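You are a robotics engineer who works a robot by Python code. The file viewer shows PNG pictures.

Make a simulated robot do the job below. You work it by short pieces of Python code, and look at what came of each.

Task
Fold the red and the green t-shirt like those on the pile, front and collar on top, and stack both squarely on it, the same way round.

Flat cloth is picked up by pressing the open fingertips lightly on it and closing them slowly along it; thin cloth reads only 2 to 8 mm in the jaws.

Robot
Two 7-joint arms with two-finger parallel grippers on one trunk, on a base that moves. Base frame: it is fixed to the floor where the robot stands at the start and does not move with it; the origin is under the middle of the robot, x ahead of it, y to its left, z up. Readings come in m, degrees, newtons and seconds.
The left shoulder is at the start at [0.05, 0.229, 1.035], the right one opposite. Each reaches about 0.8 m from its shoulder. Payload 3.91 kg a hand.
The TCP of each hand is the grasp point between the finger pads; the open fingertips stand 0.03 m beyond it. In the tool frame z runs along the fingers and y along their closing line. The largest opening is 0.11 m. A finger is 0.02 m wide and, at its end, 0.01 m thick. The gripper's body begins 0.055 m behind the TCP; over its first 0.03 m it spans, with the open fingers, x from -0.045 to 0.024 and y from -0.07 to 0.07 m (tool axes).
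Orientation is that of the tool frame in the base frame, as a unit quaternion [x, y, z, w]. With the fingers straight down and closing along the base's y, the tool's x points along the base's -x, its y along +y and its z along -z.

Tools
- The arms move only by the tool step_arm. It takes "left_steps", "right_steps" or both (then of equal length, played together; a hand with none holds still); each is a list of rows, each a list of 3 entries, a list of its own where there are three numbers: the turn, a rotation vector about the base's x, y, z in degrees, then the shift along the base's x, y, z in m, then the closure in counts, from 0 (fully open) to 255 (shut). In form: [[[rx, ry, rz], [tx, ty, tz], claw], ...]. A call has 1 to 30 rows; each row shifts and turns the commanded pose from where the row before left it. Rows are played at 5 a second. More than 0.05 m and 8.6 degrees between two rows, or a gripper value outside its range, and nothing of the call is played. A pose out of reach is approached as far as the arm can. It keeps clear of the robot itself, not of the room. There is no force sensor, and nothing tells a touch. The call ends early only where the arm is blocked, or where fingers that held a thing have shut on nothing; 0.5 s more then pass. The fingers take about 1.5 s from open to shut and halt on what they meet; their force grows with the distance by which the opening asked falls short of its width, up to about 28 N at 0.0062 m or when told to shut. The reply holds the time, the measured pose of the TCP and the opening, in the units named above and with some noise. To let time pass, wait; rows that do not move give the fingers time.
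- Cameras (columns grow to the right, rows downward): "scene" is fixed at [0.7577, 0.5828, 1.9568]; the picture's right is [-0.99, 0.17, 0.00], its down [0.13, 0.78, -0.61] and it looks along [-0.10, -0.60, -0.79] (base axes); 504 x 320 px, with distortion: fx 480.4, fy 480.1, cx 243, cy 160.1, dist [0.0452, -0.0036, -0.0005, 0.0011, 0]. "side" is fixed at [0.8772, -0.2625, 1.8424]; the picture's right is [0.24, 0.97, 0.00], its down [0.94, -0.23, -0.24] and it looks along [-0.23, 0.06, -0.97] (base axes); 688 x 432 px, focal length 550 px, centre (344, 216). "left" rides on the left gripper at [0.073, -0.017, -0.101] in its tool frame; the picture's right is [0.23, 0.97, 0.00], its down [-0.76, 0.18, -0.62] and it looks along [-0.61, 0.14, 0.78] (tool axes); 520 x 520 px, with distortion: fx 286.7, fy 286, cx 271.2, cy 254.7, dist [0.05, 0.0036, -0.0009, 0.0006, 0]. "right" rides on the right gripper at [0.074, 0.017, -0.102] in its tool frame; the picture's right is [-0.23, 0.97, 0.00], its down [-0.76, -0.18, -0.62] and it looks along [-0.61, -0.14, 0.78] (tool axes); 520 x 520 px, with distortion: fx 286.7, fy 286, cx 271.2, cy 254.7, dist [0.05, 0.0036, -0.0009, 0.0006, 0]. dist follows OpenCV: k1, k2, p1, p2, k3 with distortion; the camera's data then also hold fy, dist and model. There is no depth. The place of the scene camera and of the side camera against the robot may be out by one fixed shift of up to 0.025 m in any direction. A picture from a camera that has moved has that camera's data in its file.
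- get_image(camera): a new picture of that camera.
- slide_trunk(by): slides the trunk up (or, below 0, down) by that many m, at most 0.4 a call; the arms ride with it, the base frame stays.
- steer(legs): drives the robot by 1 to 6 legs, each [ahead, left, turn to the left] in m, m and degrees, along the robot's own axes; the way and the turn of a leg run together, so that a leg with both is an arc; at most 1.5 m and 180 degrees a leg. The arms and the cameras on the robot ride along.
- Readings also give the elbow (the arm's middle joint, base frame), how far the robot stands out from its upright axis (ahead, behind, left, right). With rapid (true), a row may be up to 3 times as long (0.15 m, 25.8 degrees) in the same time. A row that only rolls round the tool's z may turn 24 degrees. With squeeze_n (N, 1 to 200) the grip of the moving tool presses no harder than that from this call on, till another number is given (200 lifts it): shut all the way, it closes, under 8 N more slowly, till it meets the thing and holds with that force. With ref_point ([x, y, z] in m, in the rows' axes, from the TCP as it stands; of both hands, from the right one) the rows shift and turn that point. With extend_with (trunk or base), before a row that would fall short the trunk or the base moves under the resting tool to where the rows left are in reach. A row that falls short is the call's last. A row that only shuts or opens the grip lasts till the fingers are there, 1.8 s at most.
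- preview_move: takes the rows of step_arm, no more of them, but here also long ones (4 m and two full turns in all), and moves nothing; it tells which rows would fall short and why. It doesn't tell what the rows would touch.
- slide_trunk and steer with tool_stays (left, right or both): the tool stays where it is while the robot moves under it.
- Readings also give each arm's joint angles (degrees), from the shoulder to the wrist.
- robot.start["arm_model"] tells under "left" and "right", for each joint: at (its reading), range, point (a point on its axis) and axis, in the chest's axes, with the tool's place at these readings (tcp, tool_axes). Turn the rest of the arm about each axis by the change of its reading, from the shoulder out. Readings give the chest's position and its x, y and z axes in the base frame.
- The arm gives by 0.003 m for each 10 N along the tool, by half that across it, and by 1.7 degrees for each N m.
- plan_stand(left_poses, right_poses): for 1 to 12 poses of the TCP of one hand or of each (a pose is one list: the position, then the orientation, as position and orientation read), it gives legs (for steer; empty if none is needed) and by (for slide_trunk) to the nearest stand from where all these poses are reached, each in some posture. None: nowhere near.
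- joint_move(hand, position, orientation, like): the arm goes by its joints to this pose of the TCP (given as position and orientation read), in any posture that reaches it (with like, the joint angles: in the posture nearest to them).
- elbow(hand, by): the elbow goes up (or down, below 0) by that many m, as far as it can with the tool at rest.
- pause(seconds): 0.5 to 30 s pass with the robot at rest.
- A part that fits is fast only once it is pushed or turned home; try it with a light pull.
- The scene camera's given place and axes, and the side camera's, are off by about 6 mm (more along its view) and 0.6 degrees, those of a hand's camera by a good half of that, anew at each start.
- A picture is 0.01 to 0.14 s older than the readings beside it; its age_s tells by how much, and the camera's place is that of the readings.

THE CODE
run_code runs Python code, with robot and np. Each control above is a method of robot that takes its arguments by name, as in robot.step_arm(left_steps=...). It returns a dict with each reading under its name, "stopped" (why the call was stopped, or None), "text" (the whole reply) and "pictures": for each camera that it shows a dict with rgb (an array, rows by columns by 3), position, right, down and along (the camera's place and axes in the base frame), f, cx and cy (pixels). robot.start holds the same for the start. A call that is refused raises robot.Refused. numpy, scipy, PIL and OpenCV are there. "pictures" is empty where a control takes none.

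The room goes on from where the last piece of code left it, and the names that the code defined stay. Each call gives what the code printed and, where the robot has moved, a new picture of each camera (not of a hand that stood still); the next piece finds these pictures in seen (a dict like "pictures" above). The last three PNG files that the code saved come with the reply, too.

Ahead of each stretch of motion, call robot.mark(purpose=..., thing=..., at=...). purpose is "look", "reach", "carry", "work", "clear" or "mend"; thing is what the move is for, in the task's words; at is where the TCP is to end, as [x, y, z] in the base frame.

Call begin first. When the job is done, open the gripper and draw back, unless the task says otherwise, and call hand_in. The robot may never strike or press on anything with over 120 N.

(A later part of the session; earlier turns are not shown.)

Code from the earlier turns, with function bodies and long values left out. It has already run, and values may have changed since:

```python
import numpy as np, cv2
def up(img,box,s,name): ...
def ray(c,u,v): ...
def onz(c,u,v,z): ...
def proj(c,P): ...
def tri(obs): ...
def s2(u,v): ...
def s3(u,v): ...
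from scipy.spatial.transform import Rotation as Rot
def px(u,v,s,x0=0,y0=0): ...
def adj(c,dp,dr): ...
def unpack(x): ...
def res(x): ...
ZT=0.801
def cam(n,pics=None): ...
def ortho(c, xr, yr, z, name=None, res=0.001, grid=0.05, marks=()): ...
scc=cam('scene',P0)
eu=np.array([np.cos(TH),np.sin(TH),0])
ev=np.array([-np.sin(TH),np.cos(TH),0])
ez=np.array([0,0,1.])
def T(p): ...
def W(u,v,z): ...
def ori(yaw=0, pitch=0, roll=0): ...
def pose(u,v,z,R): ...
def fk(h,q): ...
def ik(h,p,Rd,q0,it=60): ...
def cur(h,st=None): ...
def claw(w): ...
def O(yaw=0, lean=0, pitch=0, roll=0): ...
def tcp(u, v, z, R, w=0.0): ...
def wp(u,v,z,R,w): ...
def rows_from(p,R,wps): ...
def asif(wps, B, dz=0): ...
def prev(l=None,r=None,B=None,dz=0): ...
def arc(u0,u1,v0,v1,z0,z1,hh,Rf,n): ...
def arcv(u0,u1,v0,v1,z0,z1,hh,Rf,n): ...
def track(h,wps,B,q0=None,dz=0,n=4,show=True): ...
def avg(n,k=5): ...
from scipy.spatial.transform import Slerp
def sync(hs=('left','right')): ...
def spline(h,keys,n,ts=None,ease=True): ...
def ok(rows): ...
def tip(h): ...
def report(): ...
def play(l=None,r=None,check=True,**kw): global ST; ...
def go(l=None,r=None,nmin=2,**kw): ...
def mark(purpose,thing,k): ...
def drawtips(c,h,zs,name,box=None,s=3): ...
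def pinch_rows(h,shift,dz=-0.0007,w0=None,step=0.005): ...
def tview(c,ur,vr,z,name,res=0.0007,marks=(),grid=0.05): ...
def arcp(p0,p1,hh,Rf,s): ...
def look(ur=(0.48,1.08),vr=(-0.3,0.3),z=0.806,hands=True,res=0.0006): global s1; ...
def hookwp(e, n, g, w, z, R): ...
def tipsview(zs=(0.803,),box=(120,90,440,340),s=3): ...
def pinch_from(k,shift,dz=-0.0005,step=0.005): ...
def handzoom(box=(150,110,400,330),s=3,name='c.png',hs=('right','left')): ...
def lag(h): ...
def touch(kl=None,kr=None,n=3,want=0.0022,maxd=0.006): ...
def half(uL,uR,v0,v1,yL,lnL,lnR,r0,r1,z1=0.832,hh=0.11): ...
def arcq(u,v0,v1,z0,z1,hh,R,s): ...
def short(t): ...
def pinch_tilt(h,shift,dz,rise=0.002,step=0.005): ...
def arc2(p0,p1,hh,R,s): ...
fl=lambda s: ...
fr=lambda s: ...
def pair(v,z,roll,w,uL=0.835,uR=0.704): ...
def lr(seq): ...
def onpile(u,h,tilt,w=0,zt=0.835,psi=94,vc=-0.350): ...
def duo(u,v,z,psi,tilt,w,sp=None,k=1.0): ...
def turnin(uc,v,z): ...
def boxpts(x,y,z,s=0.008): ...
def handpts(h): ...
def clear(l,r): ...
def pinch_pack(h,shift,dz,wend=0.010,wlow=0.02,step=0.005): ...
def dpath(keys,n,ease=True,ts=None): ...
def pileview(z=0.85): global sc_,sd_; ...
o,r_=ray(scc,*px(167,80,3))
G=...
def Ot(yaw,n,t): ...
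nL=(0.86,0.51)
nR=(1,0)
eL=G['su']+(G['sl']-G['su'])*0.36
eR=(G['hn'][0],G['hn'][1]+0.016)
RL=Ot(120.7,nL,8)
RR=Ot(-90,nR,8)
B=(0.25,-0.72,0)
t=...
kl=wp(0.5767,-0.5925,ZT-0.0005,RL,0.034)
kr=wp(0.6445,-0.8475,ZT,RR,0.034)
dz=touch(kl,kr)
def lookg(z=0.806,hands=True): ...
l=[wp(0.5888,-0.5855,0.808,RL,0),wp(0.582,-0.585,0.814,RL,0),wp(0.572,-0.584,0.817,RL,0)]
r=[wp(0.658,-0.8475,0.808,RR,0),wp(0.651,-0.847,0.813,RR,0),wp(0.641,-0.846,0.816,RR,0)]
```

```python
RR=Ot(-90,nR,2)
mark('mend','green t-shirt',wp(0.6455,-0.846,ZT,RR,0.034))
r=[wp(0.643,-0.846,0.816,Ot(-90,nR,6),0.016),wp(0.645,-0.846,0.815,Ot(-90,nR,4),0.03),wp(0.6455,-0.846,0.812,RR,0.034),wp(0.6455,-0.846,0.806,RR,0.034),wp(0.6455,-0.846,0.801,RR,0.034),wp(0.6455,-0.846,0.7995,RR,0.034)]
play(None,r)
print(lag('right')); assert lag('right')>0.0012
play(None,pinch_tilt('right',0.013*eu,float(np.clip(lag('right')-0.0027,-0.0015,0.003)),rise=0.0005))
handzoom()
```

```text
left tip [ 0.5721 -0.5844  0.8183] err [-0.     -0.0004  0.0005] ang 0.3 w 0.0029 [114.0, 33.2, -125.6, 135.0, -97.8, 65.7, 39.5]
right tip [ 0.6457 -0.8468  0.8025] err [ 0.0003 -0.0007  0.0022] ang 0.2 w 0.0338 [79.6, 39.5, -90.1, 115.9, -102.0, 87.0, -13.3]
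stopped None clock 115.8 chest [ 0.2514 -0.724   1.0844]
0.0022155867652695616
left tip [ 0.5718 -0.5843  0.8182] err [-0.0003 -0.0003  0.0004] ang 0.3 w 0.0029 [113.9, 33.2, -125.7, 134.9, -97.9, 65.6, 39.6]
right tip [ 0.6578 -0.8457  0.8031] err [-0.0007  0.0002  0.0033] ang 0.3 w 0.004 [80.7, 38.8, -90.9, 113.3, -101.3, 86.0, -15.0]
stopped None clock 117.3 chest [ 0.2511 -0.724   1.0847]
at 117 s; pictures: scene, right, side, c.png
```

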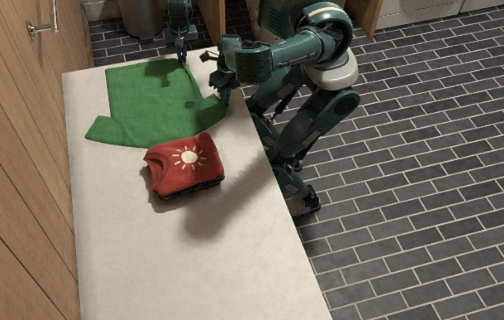

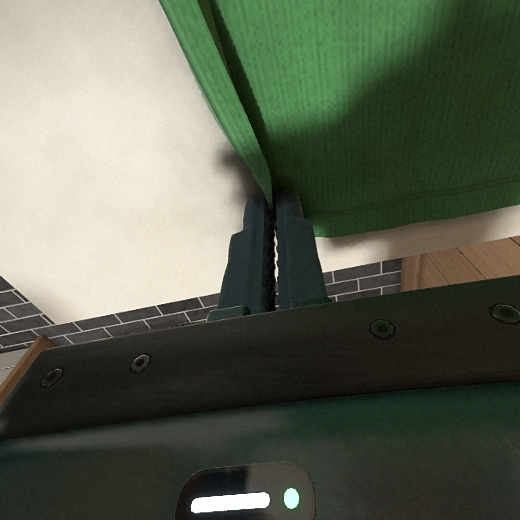

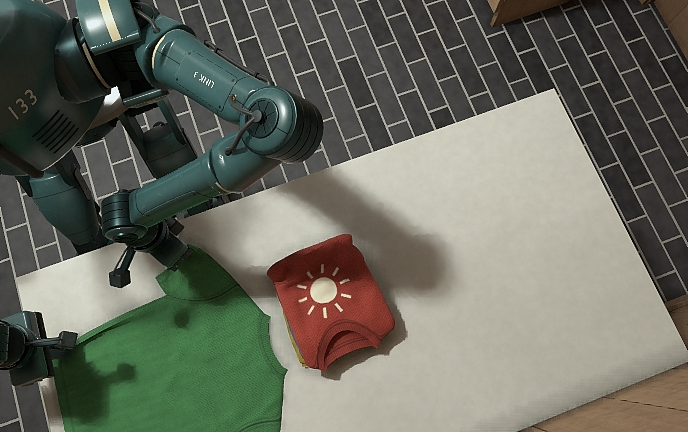

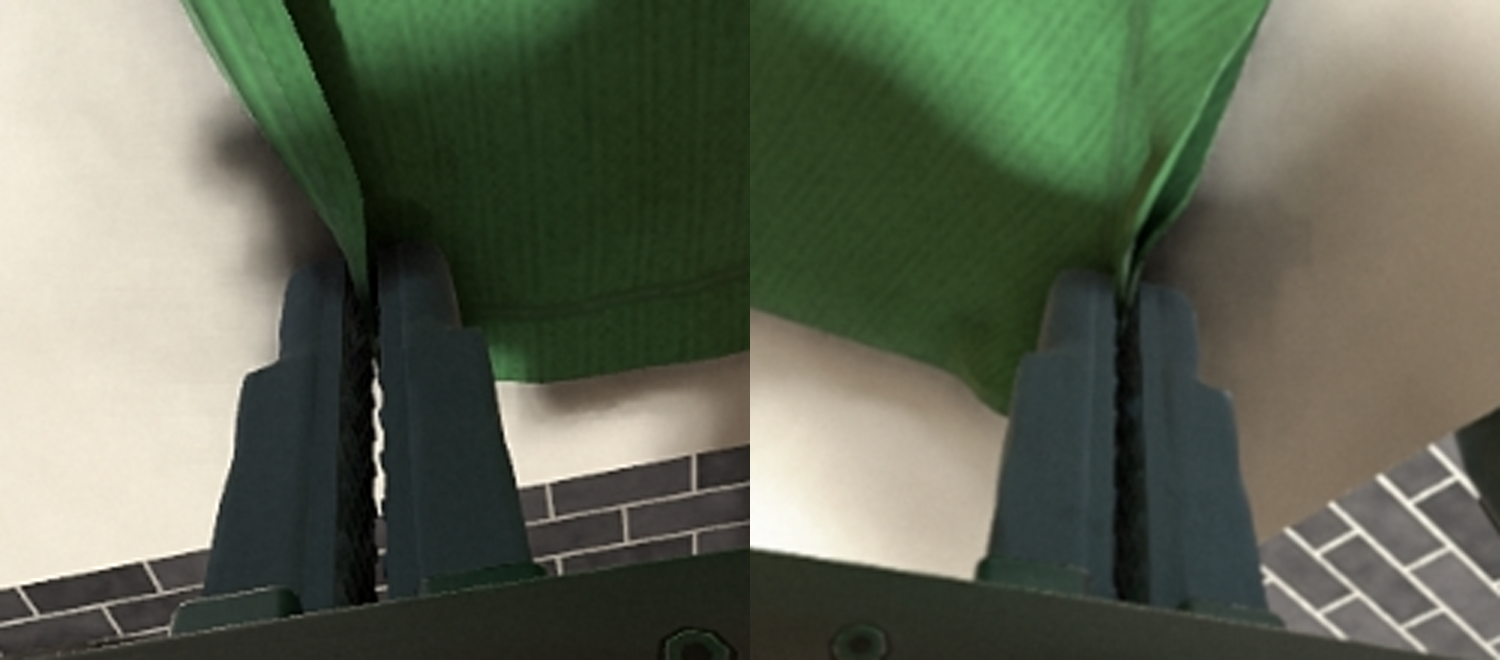

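```python
l=[wp(0.572-0.036*k,-0.584+0.002*k,0.817,RL,0) for k in(0.03,0.15,0.35,0.6,0.82,0.95,1)]
r=[wp(0.658-0.039*k,-0.846+0.003*k,0.803+0.009*min(1,3*k+0.3),RR,0) for k in(0.03,0.15,0.35,0.6,0.82,0.95,1)]
mark('work','green t-shirt',l[-1])
play(l,r); lookg(hands=False)
tview(avg('scene',4),(0.48,1.08),(-0.95,-0.35),0.803,'b.png',0.0006)
```

```text
left tip [ 0.5367 -0.5822  0.8179] err [ 0.0006 -0.0002  0.0001] ang 0.3 w 0.0029 [113.6, 33.1, -125.4, 141.7, -100.9, 67.0, 47.1]
right tip [ 0.6189 -0.8433  0.8115] err [-0.0001 -0.0004 -0.0007] ang 0.3 w 0.0029 [80.7, 40.5, -90.5, 121.9, -101.5, 87.7, -8.2]
stopped None clock 119.2 chest [ 0.2517 -0.7241  1.0847]
at 119 s; pictures: scene, right, left, side, a.png, b.png
```

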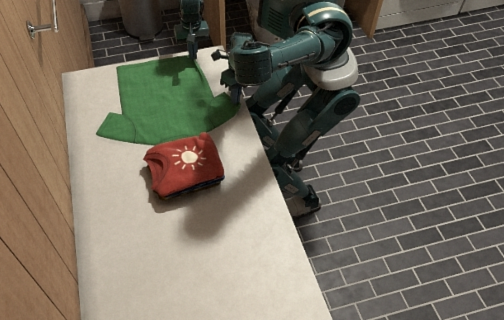

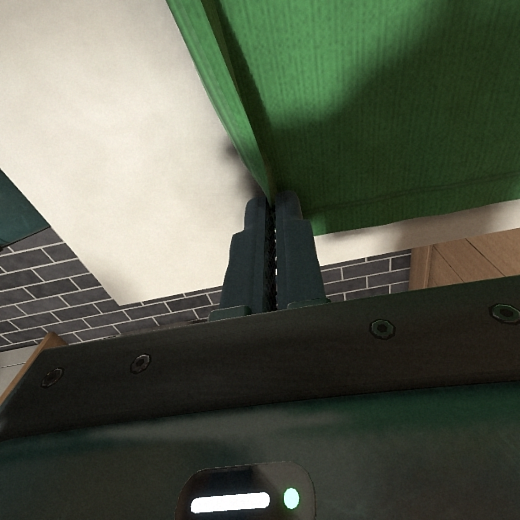

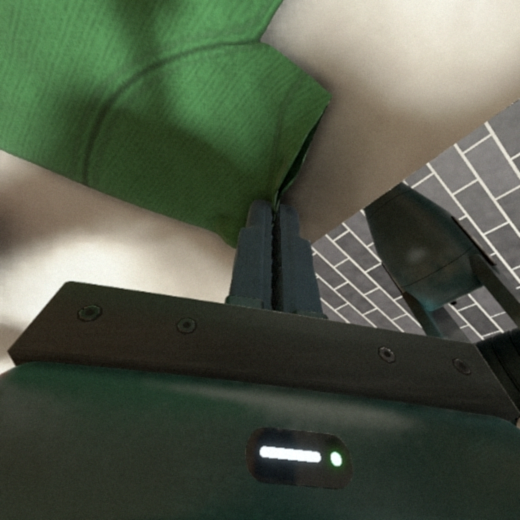

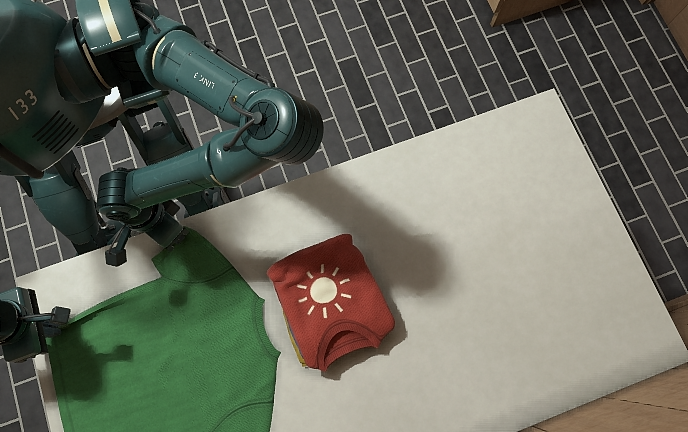

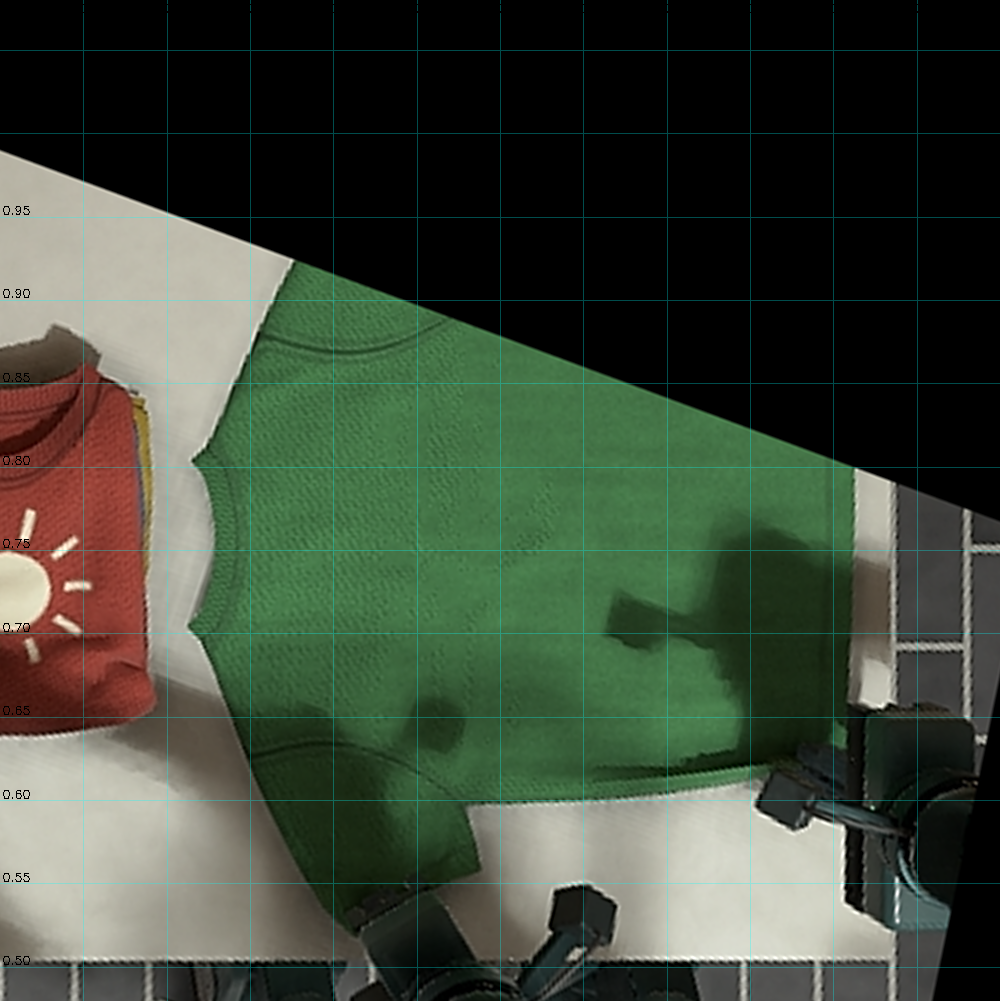

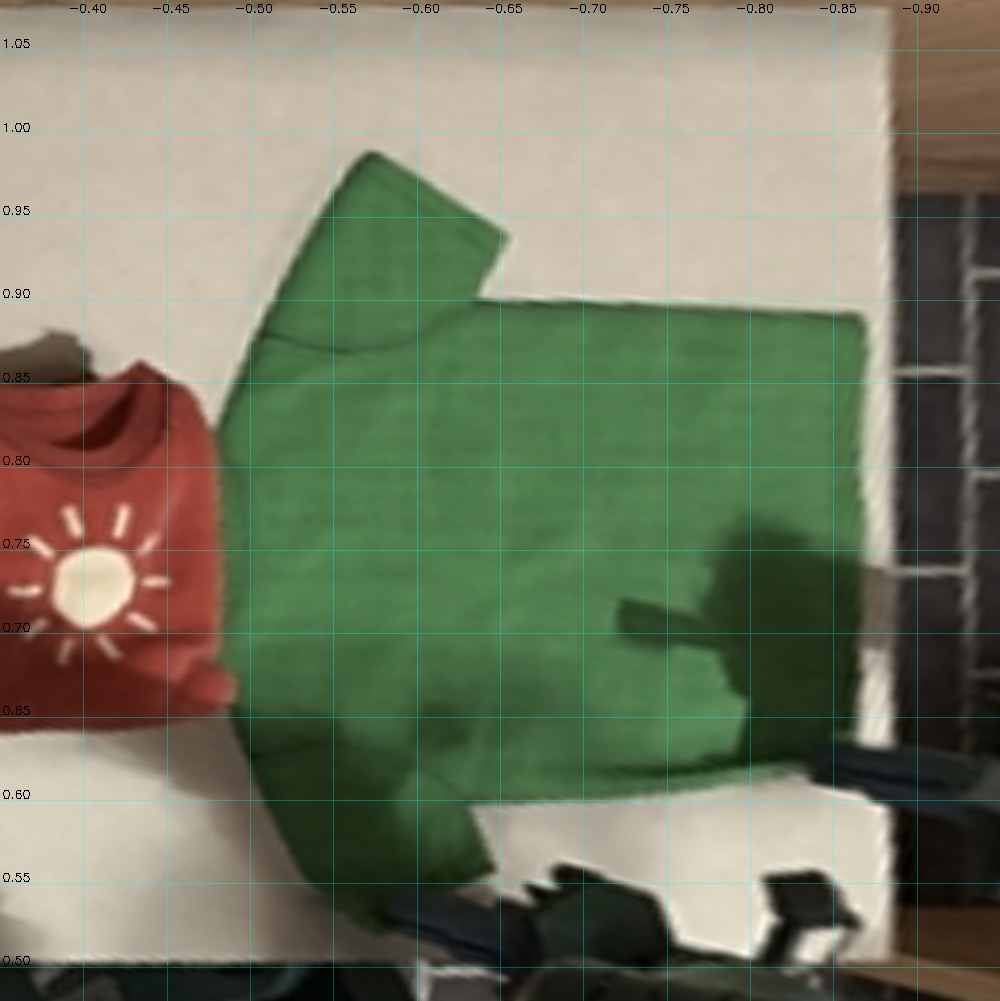

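```python
def slerp2(A,B_,s): return Slerp([0,1],Rot.concatenate([A,B_]))(s)
RL1=O(58,0,-20); RR1=O(-90,0,-25); RL0,RR0=RL,RR
fl=lambda s:arc2((0.536,-0.582,0.817),(0.778,-0.586,0.822),0.085,slerp2(RL0,RL1,s),s)
fr=lambda s:arc2((0.619,-0.843,0.812),(0.690,-0.845,0.814),0.020,slerp2(RR0,RR1,s),s)
N=16
mark('work','green t-shirt',fl(1))
play([fl(i/N) for i in range(1,N+1)],[fr(i/N) for i in range(1,N+1)])
lookg(); tview(avg('scene',4),(0.48,1.08),(-0.95,-0.35),0.806,'c.png',0.0006)
```

```text
left tip [ 0.7778 -0.5864  0.8254] err [-0.0002 -0.0004 -0.0001] ang 0.1 w 0.0029 [93.5, 15.3, -110.3, 53.8, -63.9, 92.9, -87.1]
right tip [ 0.6892 -0.846   0.816 ] err [-0.0008 -0.001  -0.0005] ang 0.1 w 0.0032 [80.2, 26.5, -87.5, 78.9, -78.2, 101.5, -35.8]
stopped None clock 123.0 chest [ 0.2518 -0.724   1.0852]
at 123 s; pictures: scene, right, left, side, a.png, b.png, c.png
```

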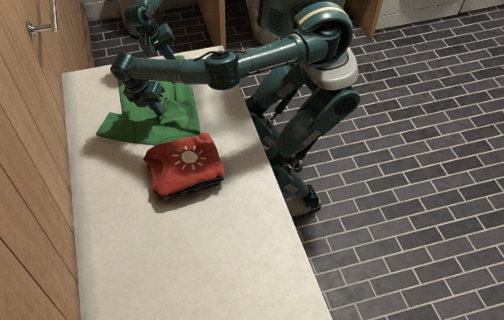

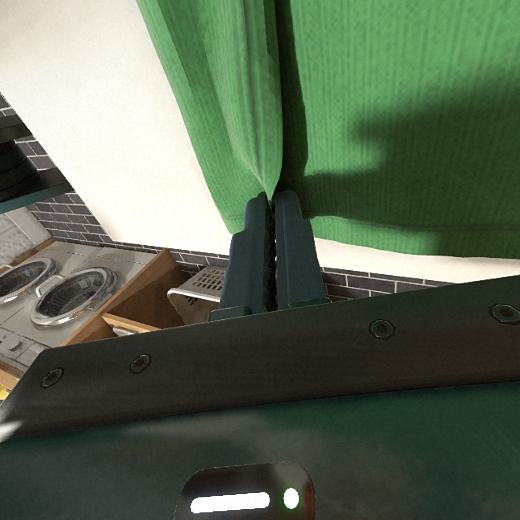

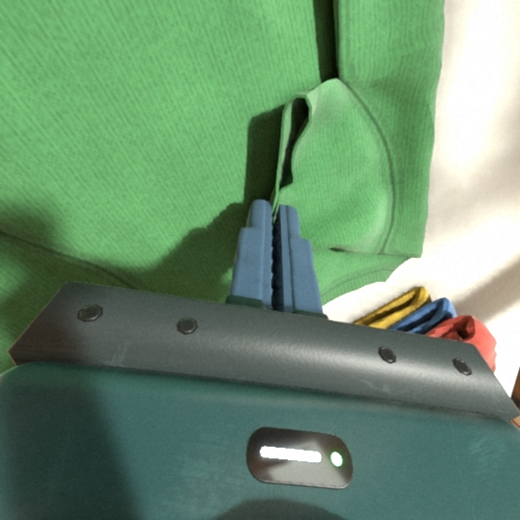

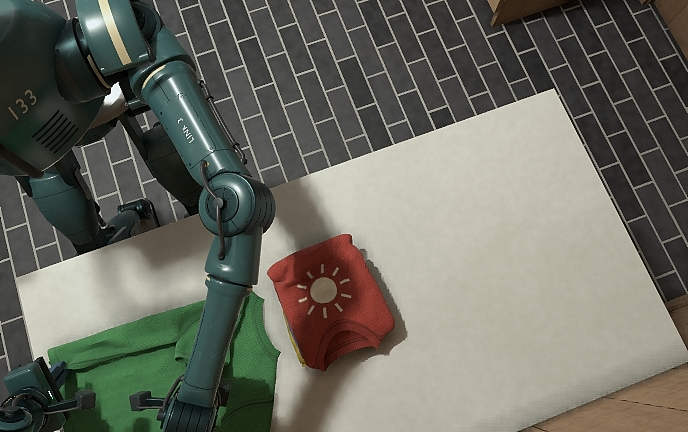

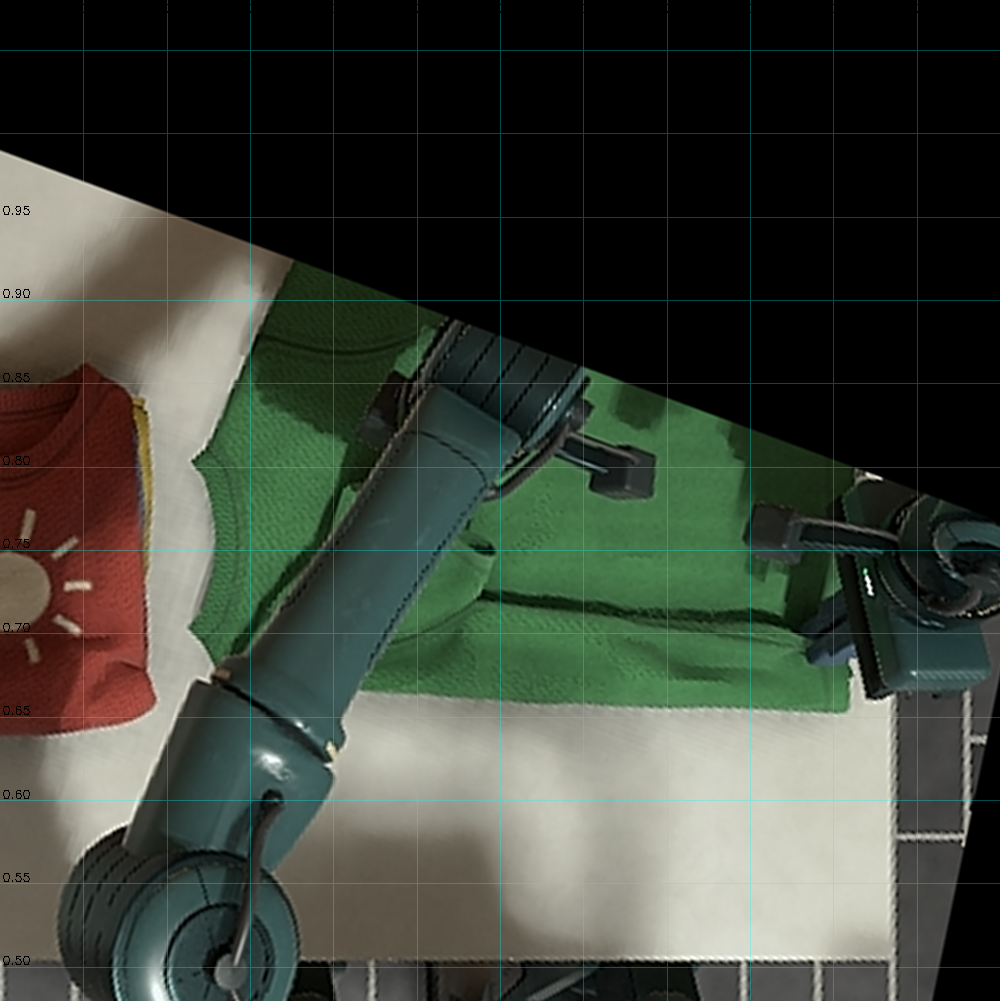

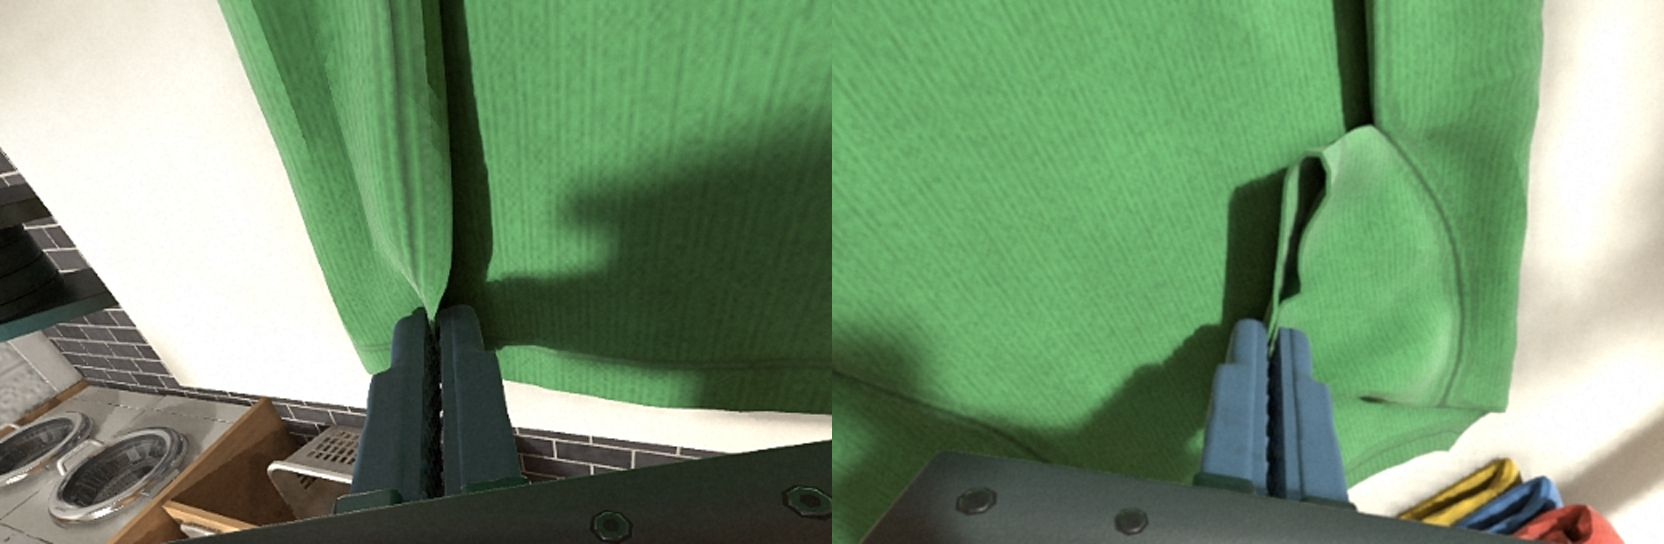

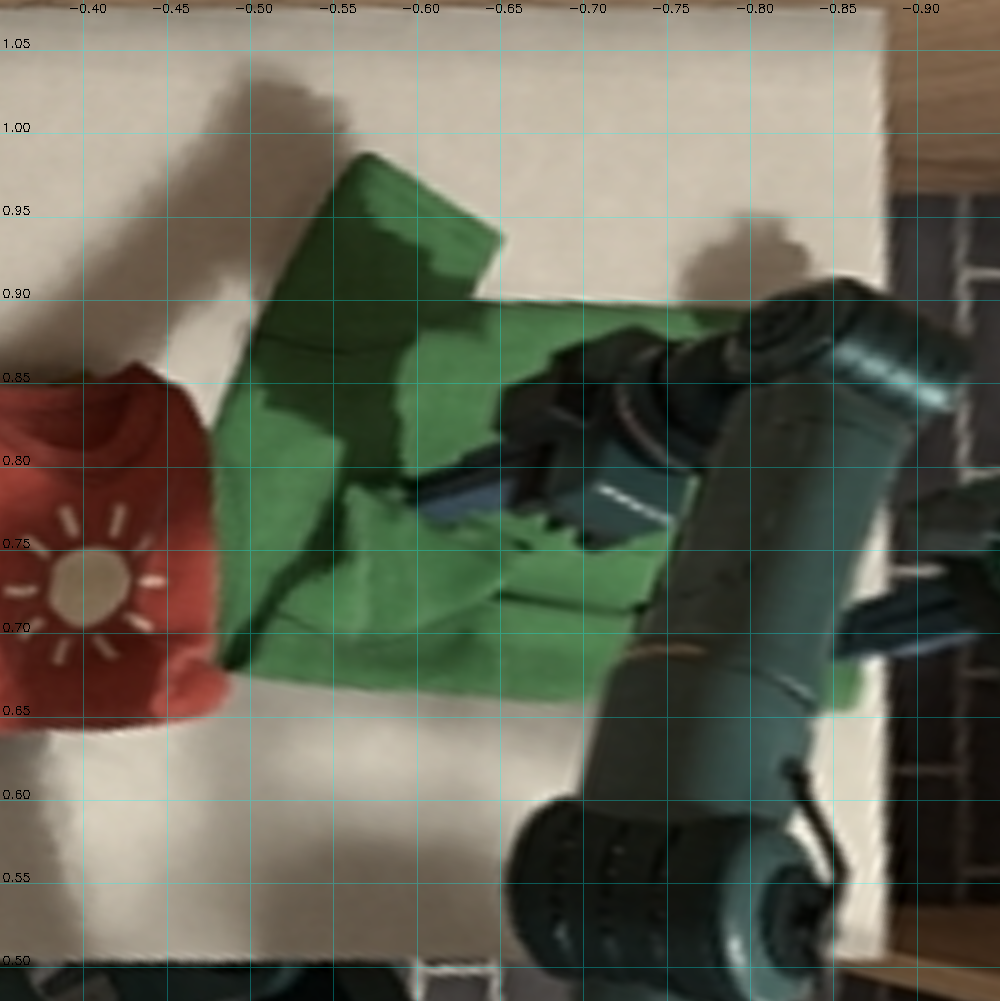

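```python
l=[wp(0.782,-0.587,0.820,RL1,0),wp(0.786,-0.588,0.818,RL1,0),wp(0.788,-0.588,0.816,RL1,0),wp(0.788,-0.588,0.814,RL1,0.014),wp(0.790,-0.589,0.812,RL1,0.026),wp(0.793,-0.591,0.811,O(58,0,-17),0.034),wp(0.793,-0.591,0.811,O(58,0,-14),0.034)]
r=[wp(0.697,-0.845,0.813,RR1,0),wp(0.704,-0.845,0.812,RR1,0),wp(0.708,-0.845,0.811,RR1,0),wp(0.708,-0.845,0.810,RR1,0.014),wp(0.710,-0.845,0.809,RR1,0.026),wp(0.713,-0.845,0.808,RR1,0.034),wp(0.713,-0.845,0.808,RR1,0.034)]
for i in range(1,5):
    k=i/4
    l.append(wp(0.793+0.045*k,-0.591-0.016*k,0.811+0.003*k,O(58,0,-14+12*k),0.034)); r.append(wp(0.713+0.05*k,-0.845,0.808+0.004*k,O(-90,0,-25+15*k),0.034))
for i in range(1,4):
    k=i/3
    l.append(wp(0.838+0.022*k,-0.607+0.005*k,0.814+0.028*k**0.8,O(58,0,-2+2*k),0.034)); r.append(wp(0.763+0.045*k,-0.845-0.02*k,0.812+0.03*k**0.8,O(-90,0,-10+10*k),0.034))
mark('clear','green t-shirt',l[-1])
play(l,r); lookg(); tview(avg('scene',4),(0.48,1.08),(-0.95,-0.35),0.804,'c.png',0.0006)
```

```text
left tip [ 0.8601 -0.6028  0.8421] err [ 0.0002 -0.0007  0.0001] ang 0.2 w 0.0346 [96.7, 11.6, -111.8, 49.6, -71.4, 79.1, -87.2]
right tip [ 0.8088 -0.8651  0.8427] err [ 0.0008 -0.0001  0.0007] ang 0.2 w 0.0338 [86.0, 26.3, -87.5, 73.0, -93.5, 89.6, -43.2]
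stopped None clock 126.4 chest [ 0.2518 -0.724   1.0847]
at 126 s; pictures: scene, right, left, side, a.png, b.png, c.png
```

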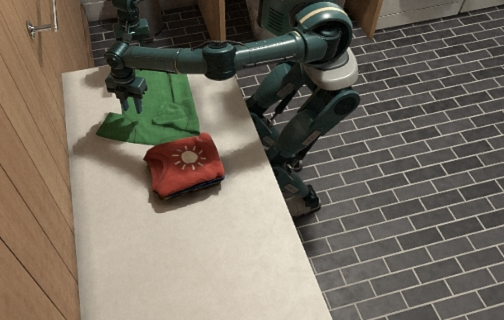

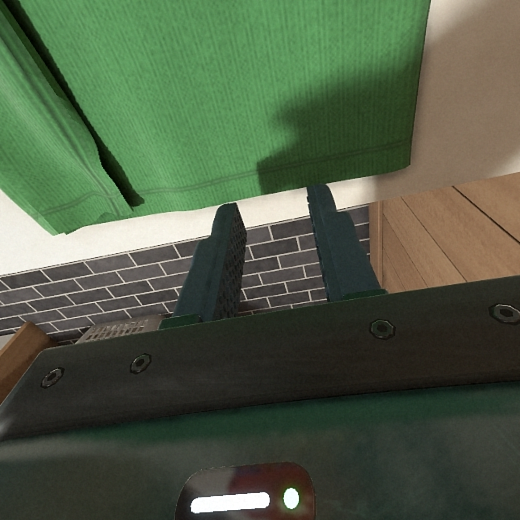

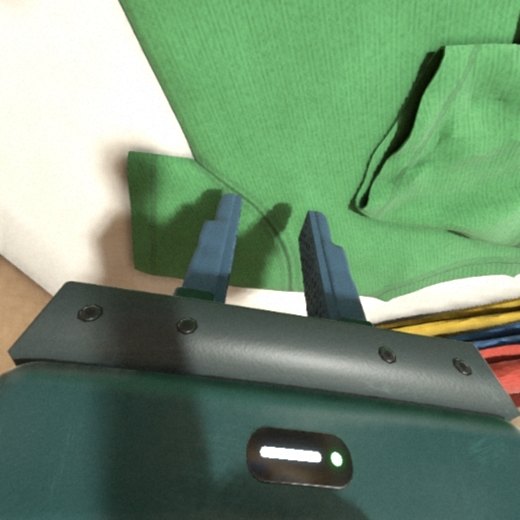

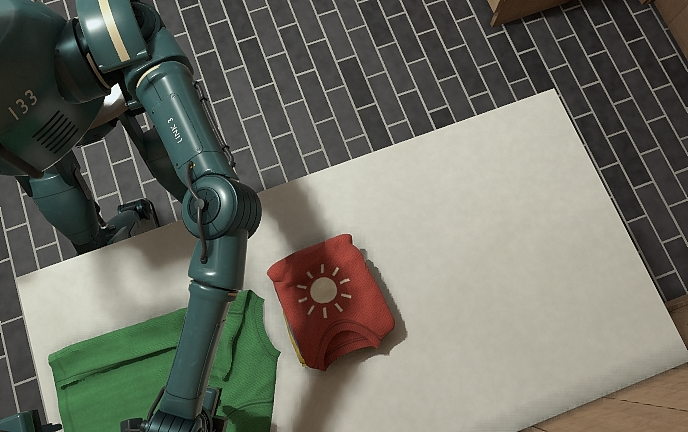

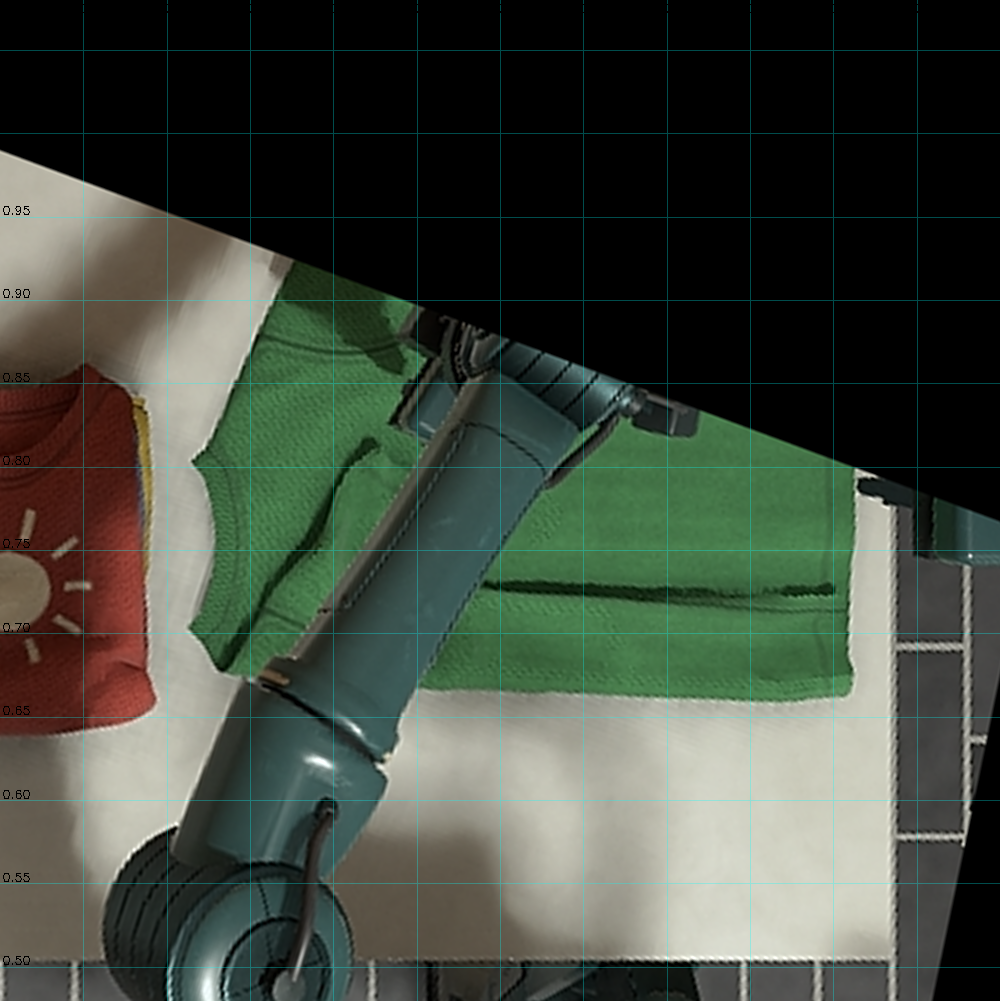

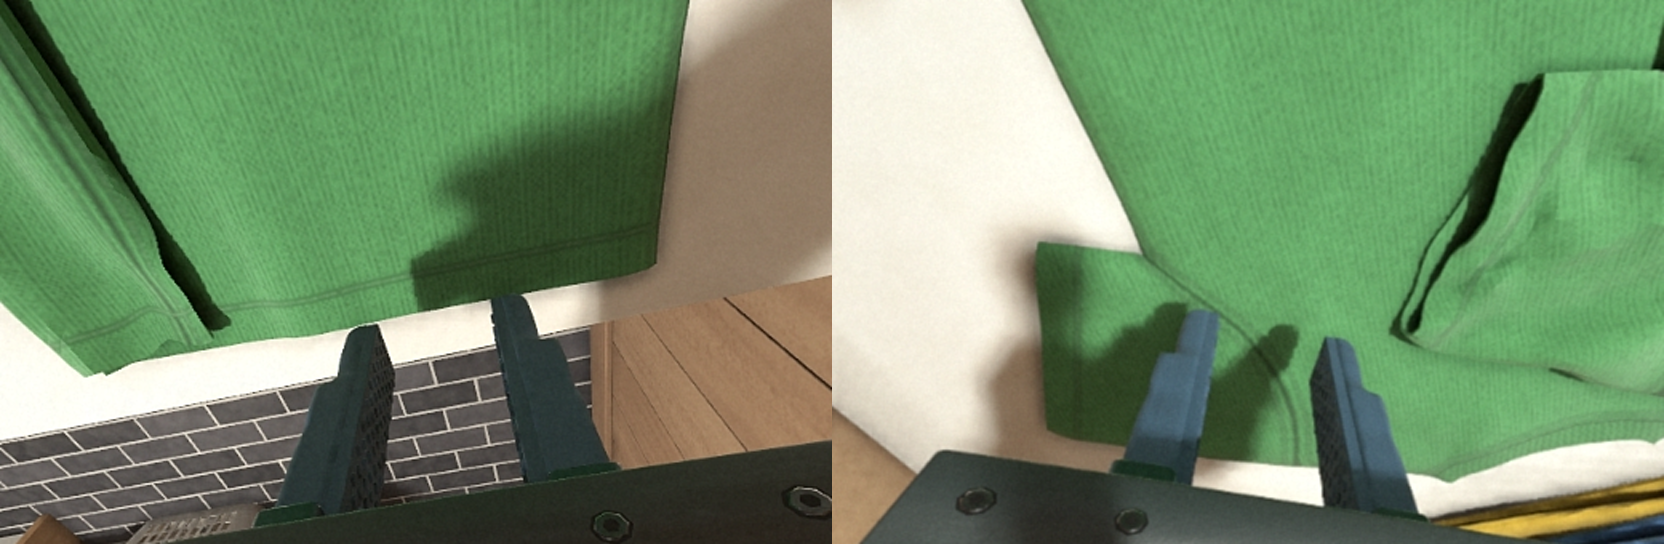

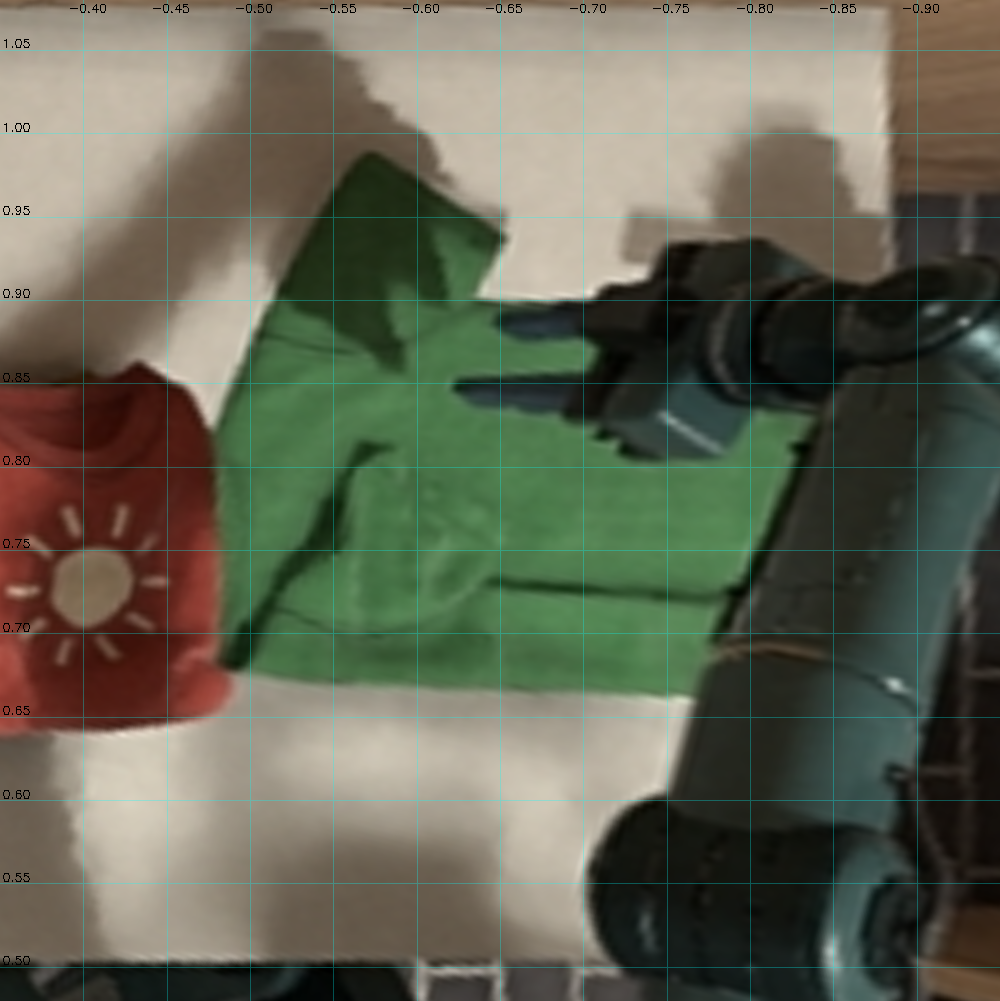

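```python
sc_=avg('scene',3); up(sc_['rgb'],(220,0,400,230),5,'a.png')
for uv in[(332,95),(318,100),(305,112),(292,126),(280,142),(305,70),(300,55),(262,30)]:
    o,r_=ray(sc_,*uv); print(uv,[T(o+r_*((vv-o@ev)/(r_@ev))) for vv in(-0.59,-0.724)])
kl=wp(0.957,-0.597,ZT,Ot(58,(-0.85,0.53),2),0.034); kr=wp(0.884,-0.848,ZT,Ot(-90,(-1,0),2),0.034)
print(short(prev([kl,wp(0.75,-0.59,0.82,O(119,0,20),0),wp(0.68,-0.61,0.82,O(119,0,8),0)],[kr,wp(0.78,-0.85,0.815,O(-90,0,25),0),wp(0.73,-0.85,0.815,O(-90,0,10),0)],(0.335,-0.743,0))))
print(robot.plan_stand(left_poses=[list(map(float,kl[0]))+list(map(float,kl[1].as_quat()))],right_poses=[list(map(float,kr[0]))+list(map(float,kr[1].as_quat()))])['text'])
```

```text
(332, 95) [array([ 0.1806, -0.59  ,  0.7401]), array([ 0.1018, -0.724 ,  0.5919])]
(318, 100) [array([ 0.2317, -0.59  ,  0.7292]), array([ 0.1592, -0.724 ,  0.5798])]
(305, 112) [array([ 0.2747, -0.59  ,  0.6803]), array([ 0.2076, -0.724 ,  0.5248])]
(292, 126) [array([ 0.3185, -0.59  ,  0.6181]), array([ 0.2567, -0.724 ,  0.455 ])]
(280, 142) [array([ 0.3596, -0.59  ,  0.5394]), array([ 0.3029, -0.724 ,  0.3666])]
(305, 70) [array([ 0.2981, -0.59  ,  0.8843]), array([ 0.2338, -0.724 ,  0.7539])]
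(300, 55) [array([ 0.3224, -0.59  ,  0.9517]), array([ 0.2611, -0.724 ,  0.8296])]
(262, 30) [array([ 0.4513, -0.59  ,  1.0723]), array([ 0.4059, -0.724 ,  0.9652])]
OK
legs: [[0.075, 0.075, 0.0], [0.0, 0.0, -15.0]]
by: 0.0
at 126 s; pictures: scene, side, a.png
```

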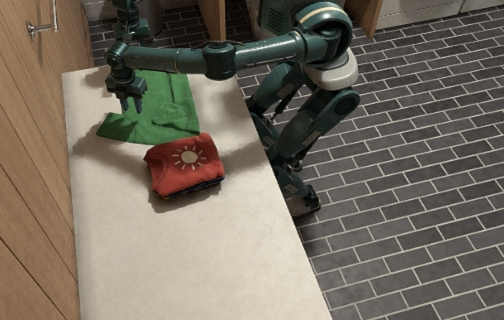

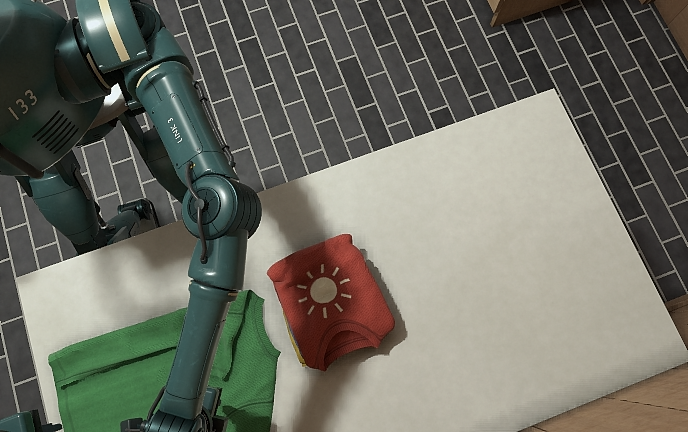

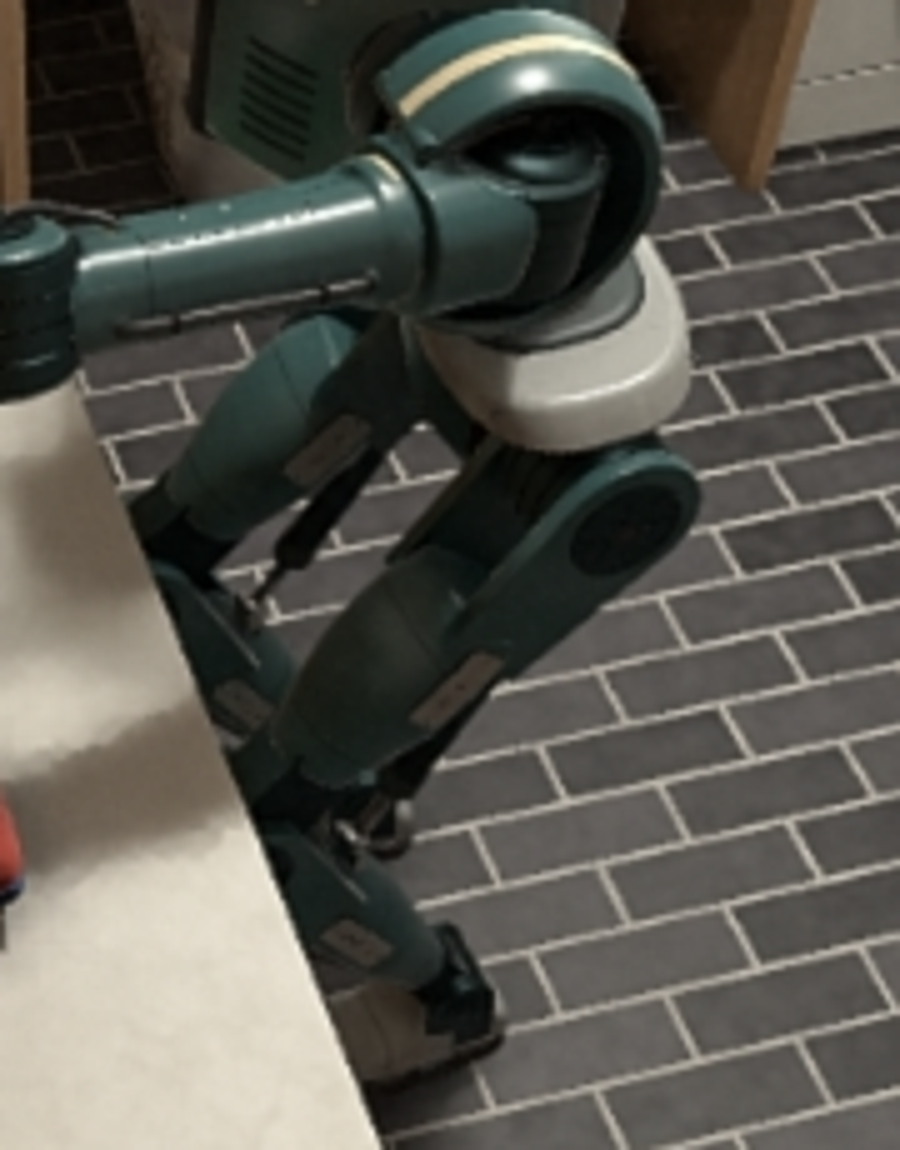

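```python
nL=(-0.85,0.53); nR=(-1,0)
RL=Ot(58,nL,2); RR=Ot(-92,nR,2)
eL=np.array([0.989,-0.571])+0.36*np.array([-0.05,-0.082]); eR=(0.8915,-0.848)
kl=hookwp(eL,nL,0.027,0.034,ZT+0.014,RL); kr=hookwp(eR,nR,0.026,0.034,ZT+0.014,RR)
mark('reach','green t-shirt',kl)
ST=robot.steer(legs=[[0.085,-0.017,0]]); print(ST['stopped'],T([*ST['robot x, y, heading'][:2],0]),ST['robot x, y, heading'][2]); sync()
go([kl],[kr],nmin=4); tipsview()
```

```text
None [ 0.3363 -0.7422  0.    ] 6.6
left tip [ 0.9622 -0.5961  0.8166] err [-0.0004 -0.0007  0.0008] ang 0.3 w 0.0346 [92.2, 8.5, -112.0, 37.8, -71.3, 80.4, -95.1]
right tip [ 0.8826 -0.8478  0.8159] err [0.0002 0.0002 0.0001] ang 0.2 w 0.0338 [83.5, 21.8, -88.4, 71.4, -93.8, 88.5, -37.9]
stopped None clock 128.9 chest [ 0.3375 -0.7402  1.0845]
at 129 s; pictures: scene, right, left, side, a.png, b.png
```

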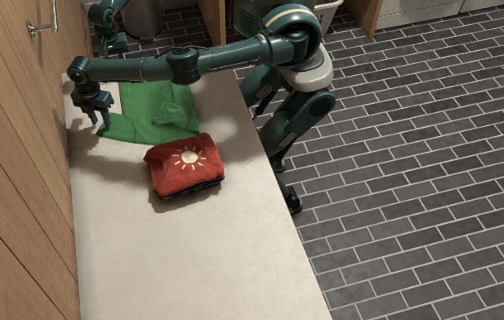

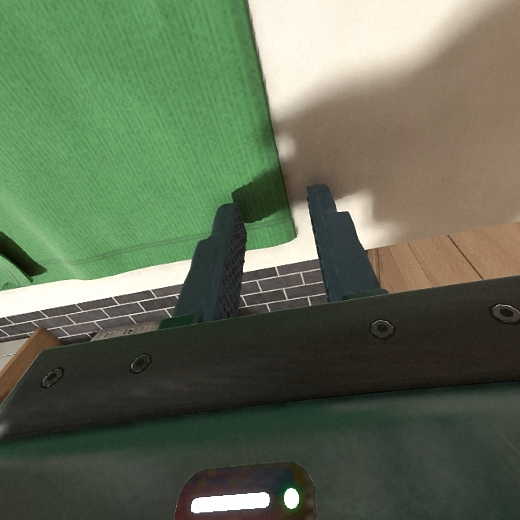

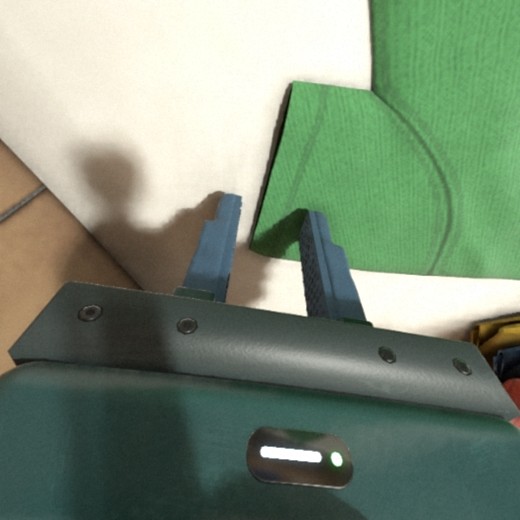

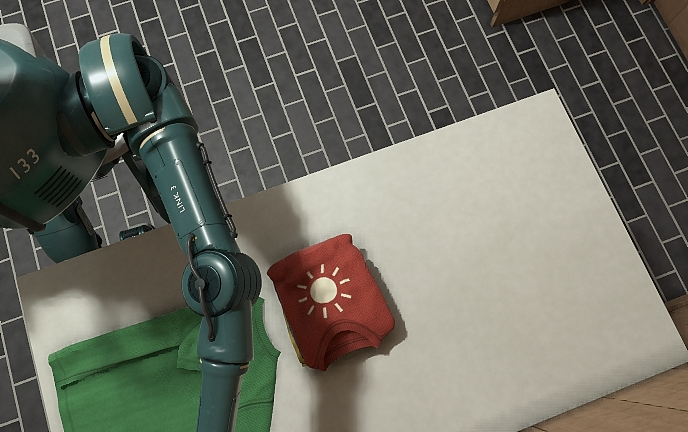

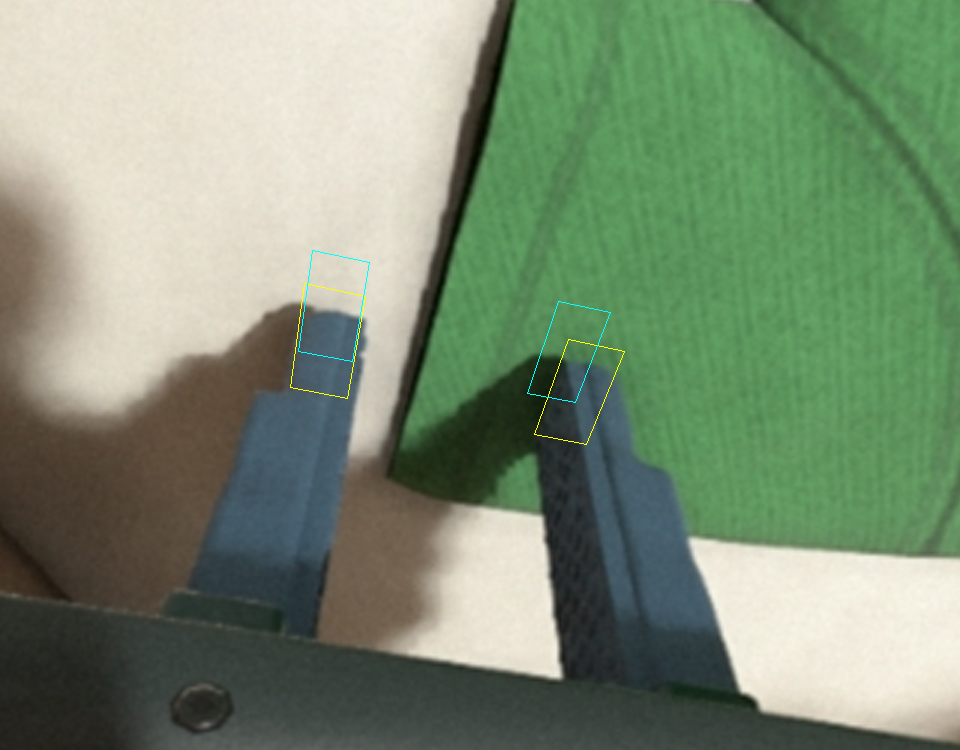

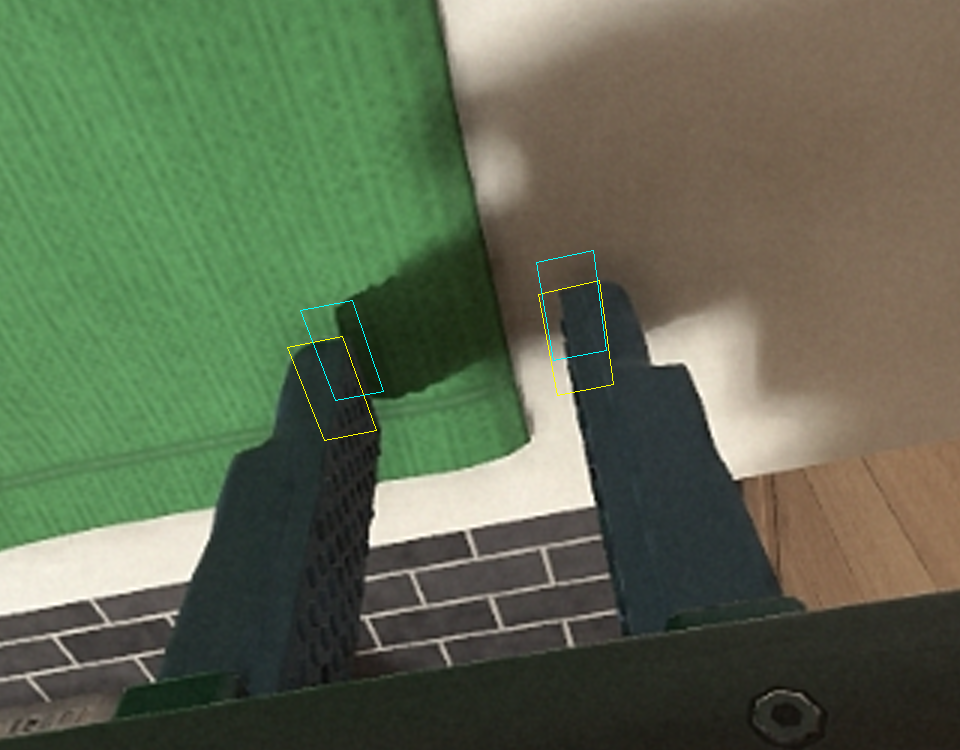

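```python
kl=wp(0.9565,-0.5975,ZT-0.0015,RL,0.034); kr=wp(0.8822,-0.854,ZT-0.0015,RR,0.034)
mark('reach','green t-shirt',kl)
dz=touch(kl,kr); print(dz)
play(pinch_tilt('left',0.0135*W(*nL,0),dz['left'],rise=0.0005),pinch_tilt('right',-0.013*eu,dz['right'],rise=0.0005))
lookg(hands=False); handzoom()
```

```text
left tip [ 0.9566 -0.5978  0.8014] err [-0.     -0.0002  0.0011] ang 0.3 w 0.0342 [91.2, 9.2, -112.4, 40.2, -72.1, 78.6, -93.4]
right tip [ 0.8821 -0.8529  0.8029] err [-0.      0.0009  0.0026] ang 0.3 w 0.0338 [82.3, 22.4, -88.8, 71.3, -94.4, 87.2, -38.7]
stopped None clock 130.0 chest [ 0.337  -0.7402  1.0847]
{'left': -0.0015, 'right': -9.610400733136345e-05}
left tip [ 0.9461 -0.5912  0.8019] err [ 0.0008 -0.0008  0.0031] ang 0.5 w 0.0043 [92.6, 13.1, -112.8, 47.6, -72.8, 77.1, -90.3]
right tip [ 0.8698 -0.8537  0.8035] err [0.0006 0.0003 0.0033] ang 0.3 w 0.0043 [82.2, 24.2, -89.0, 75.6, -94.8, 87.3, -36.0]
stopped None clock 132.0 chest [ 0.3368 -0.7404  1.0845]
at 132 s; pictures: scene, right, left, side, a.png, c.png
```

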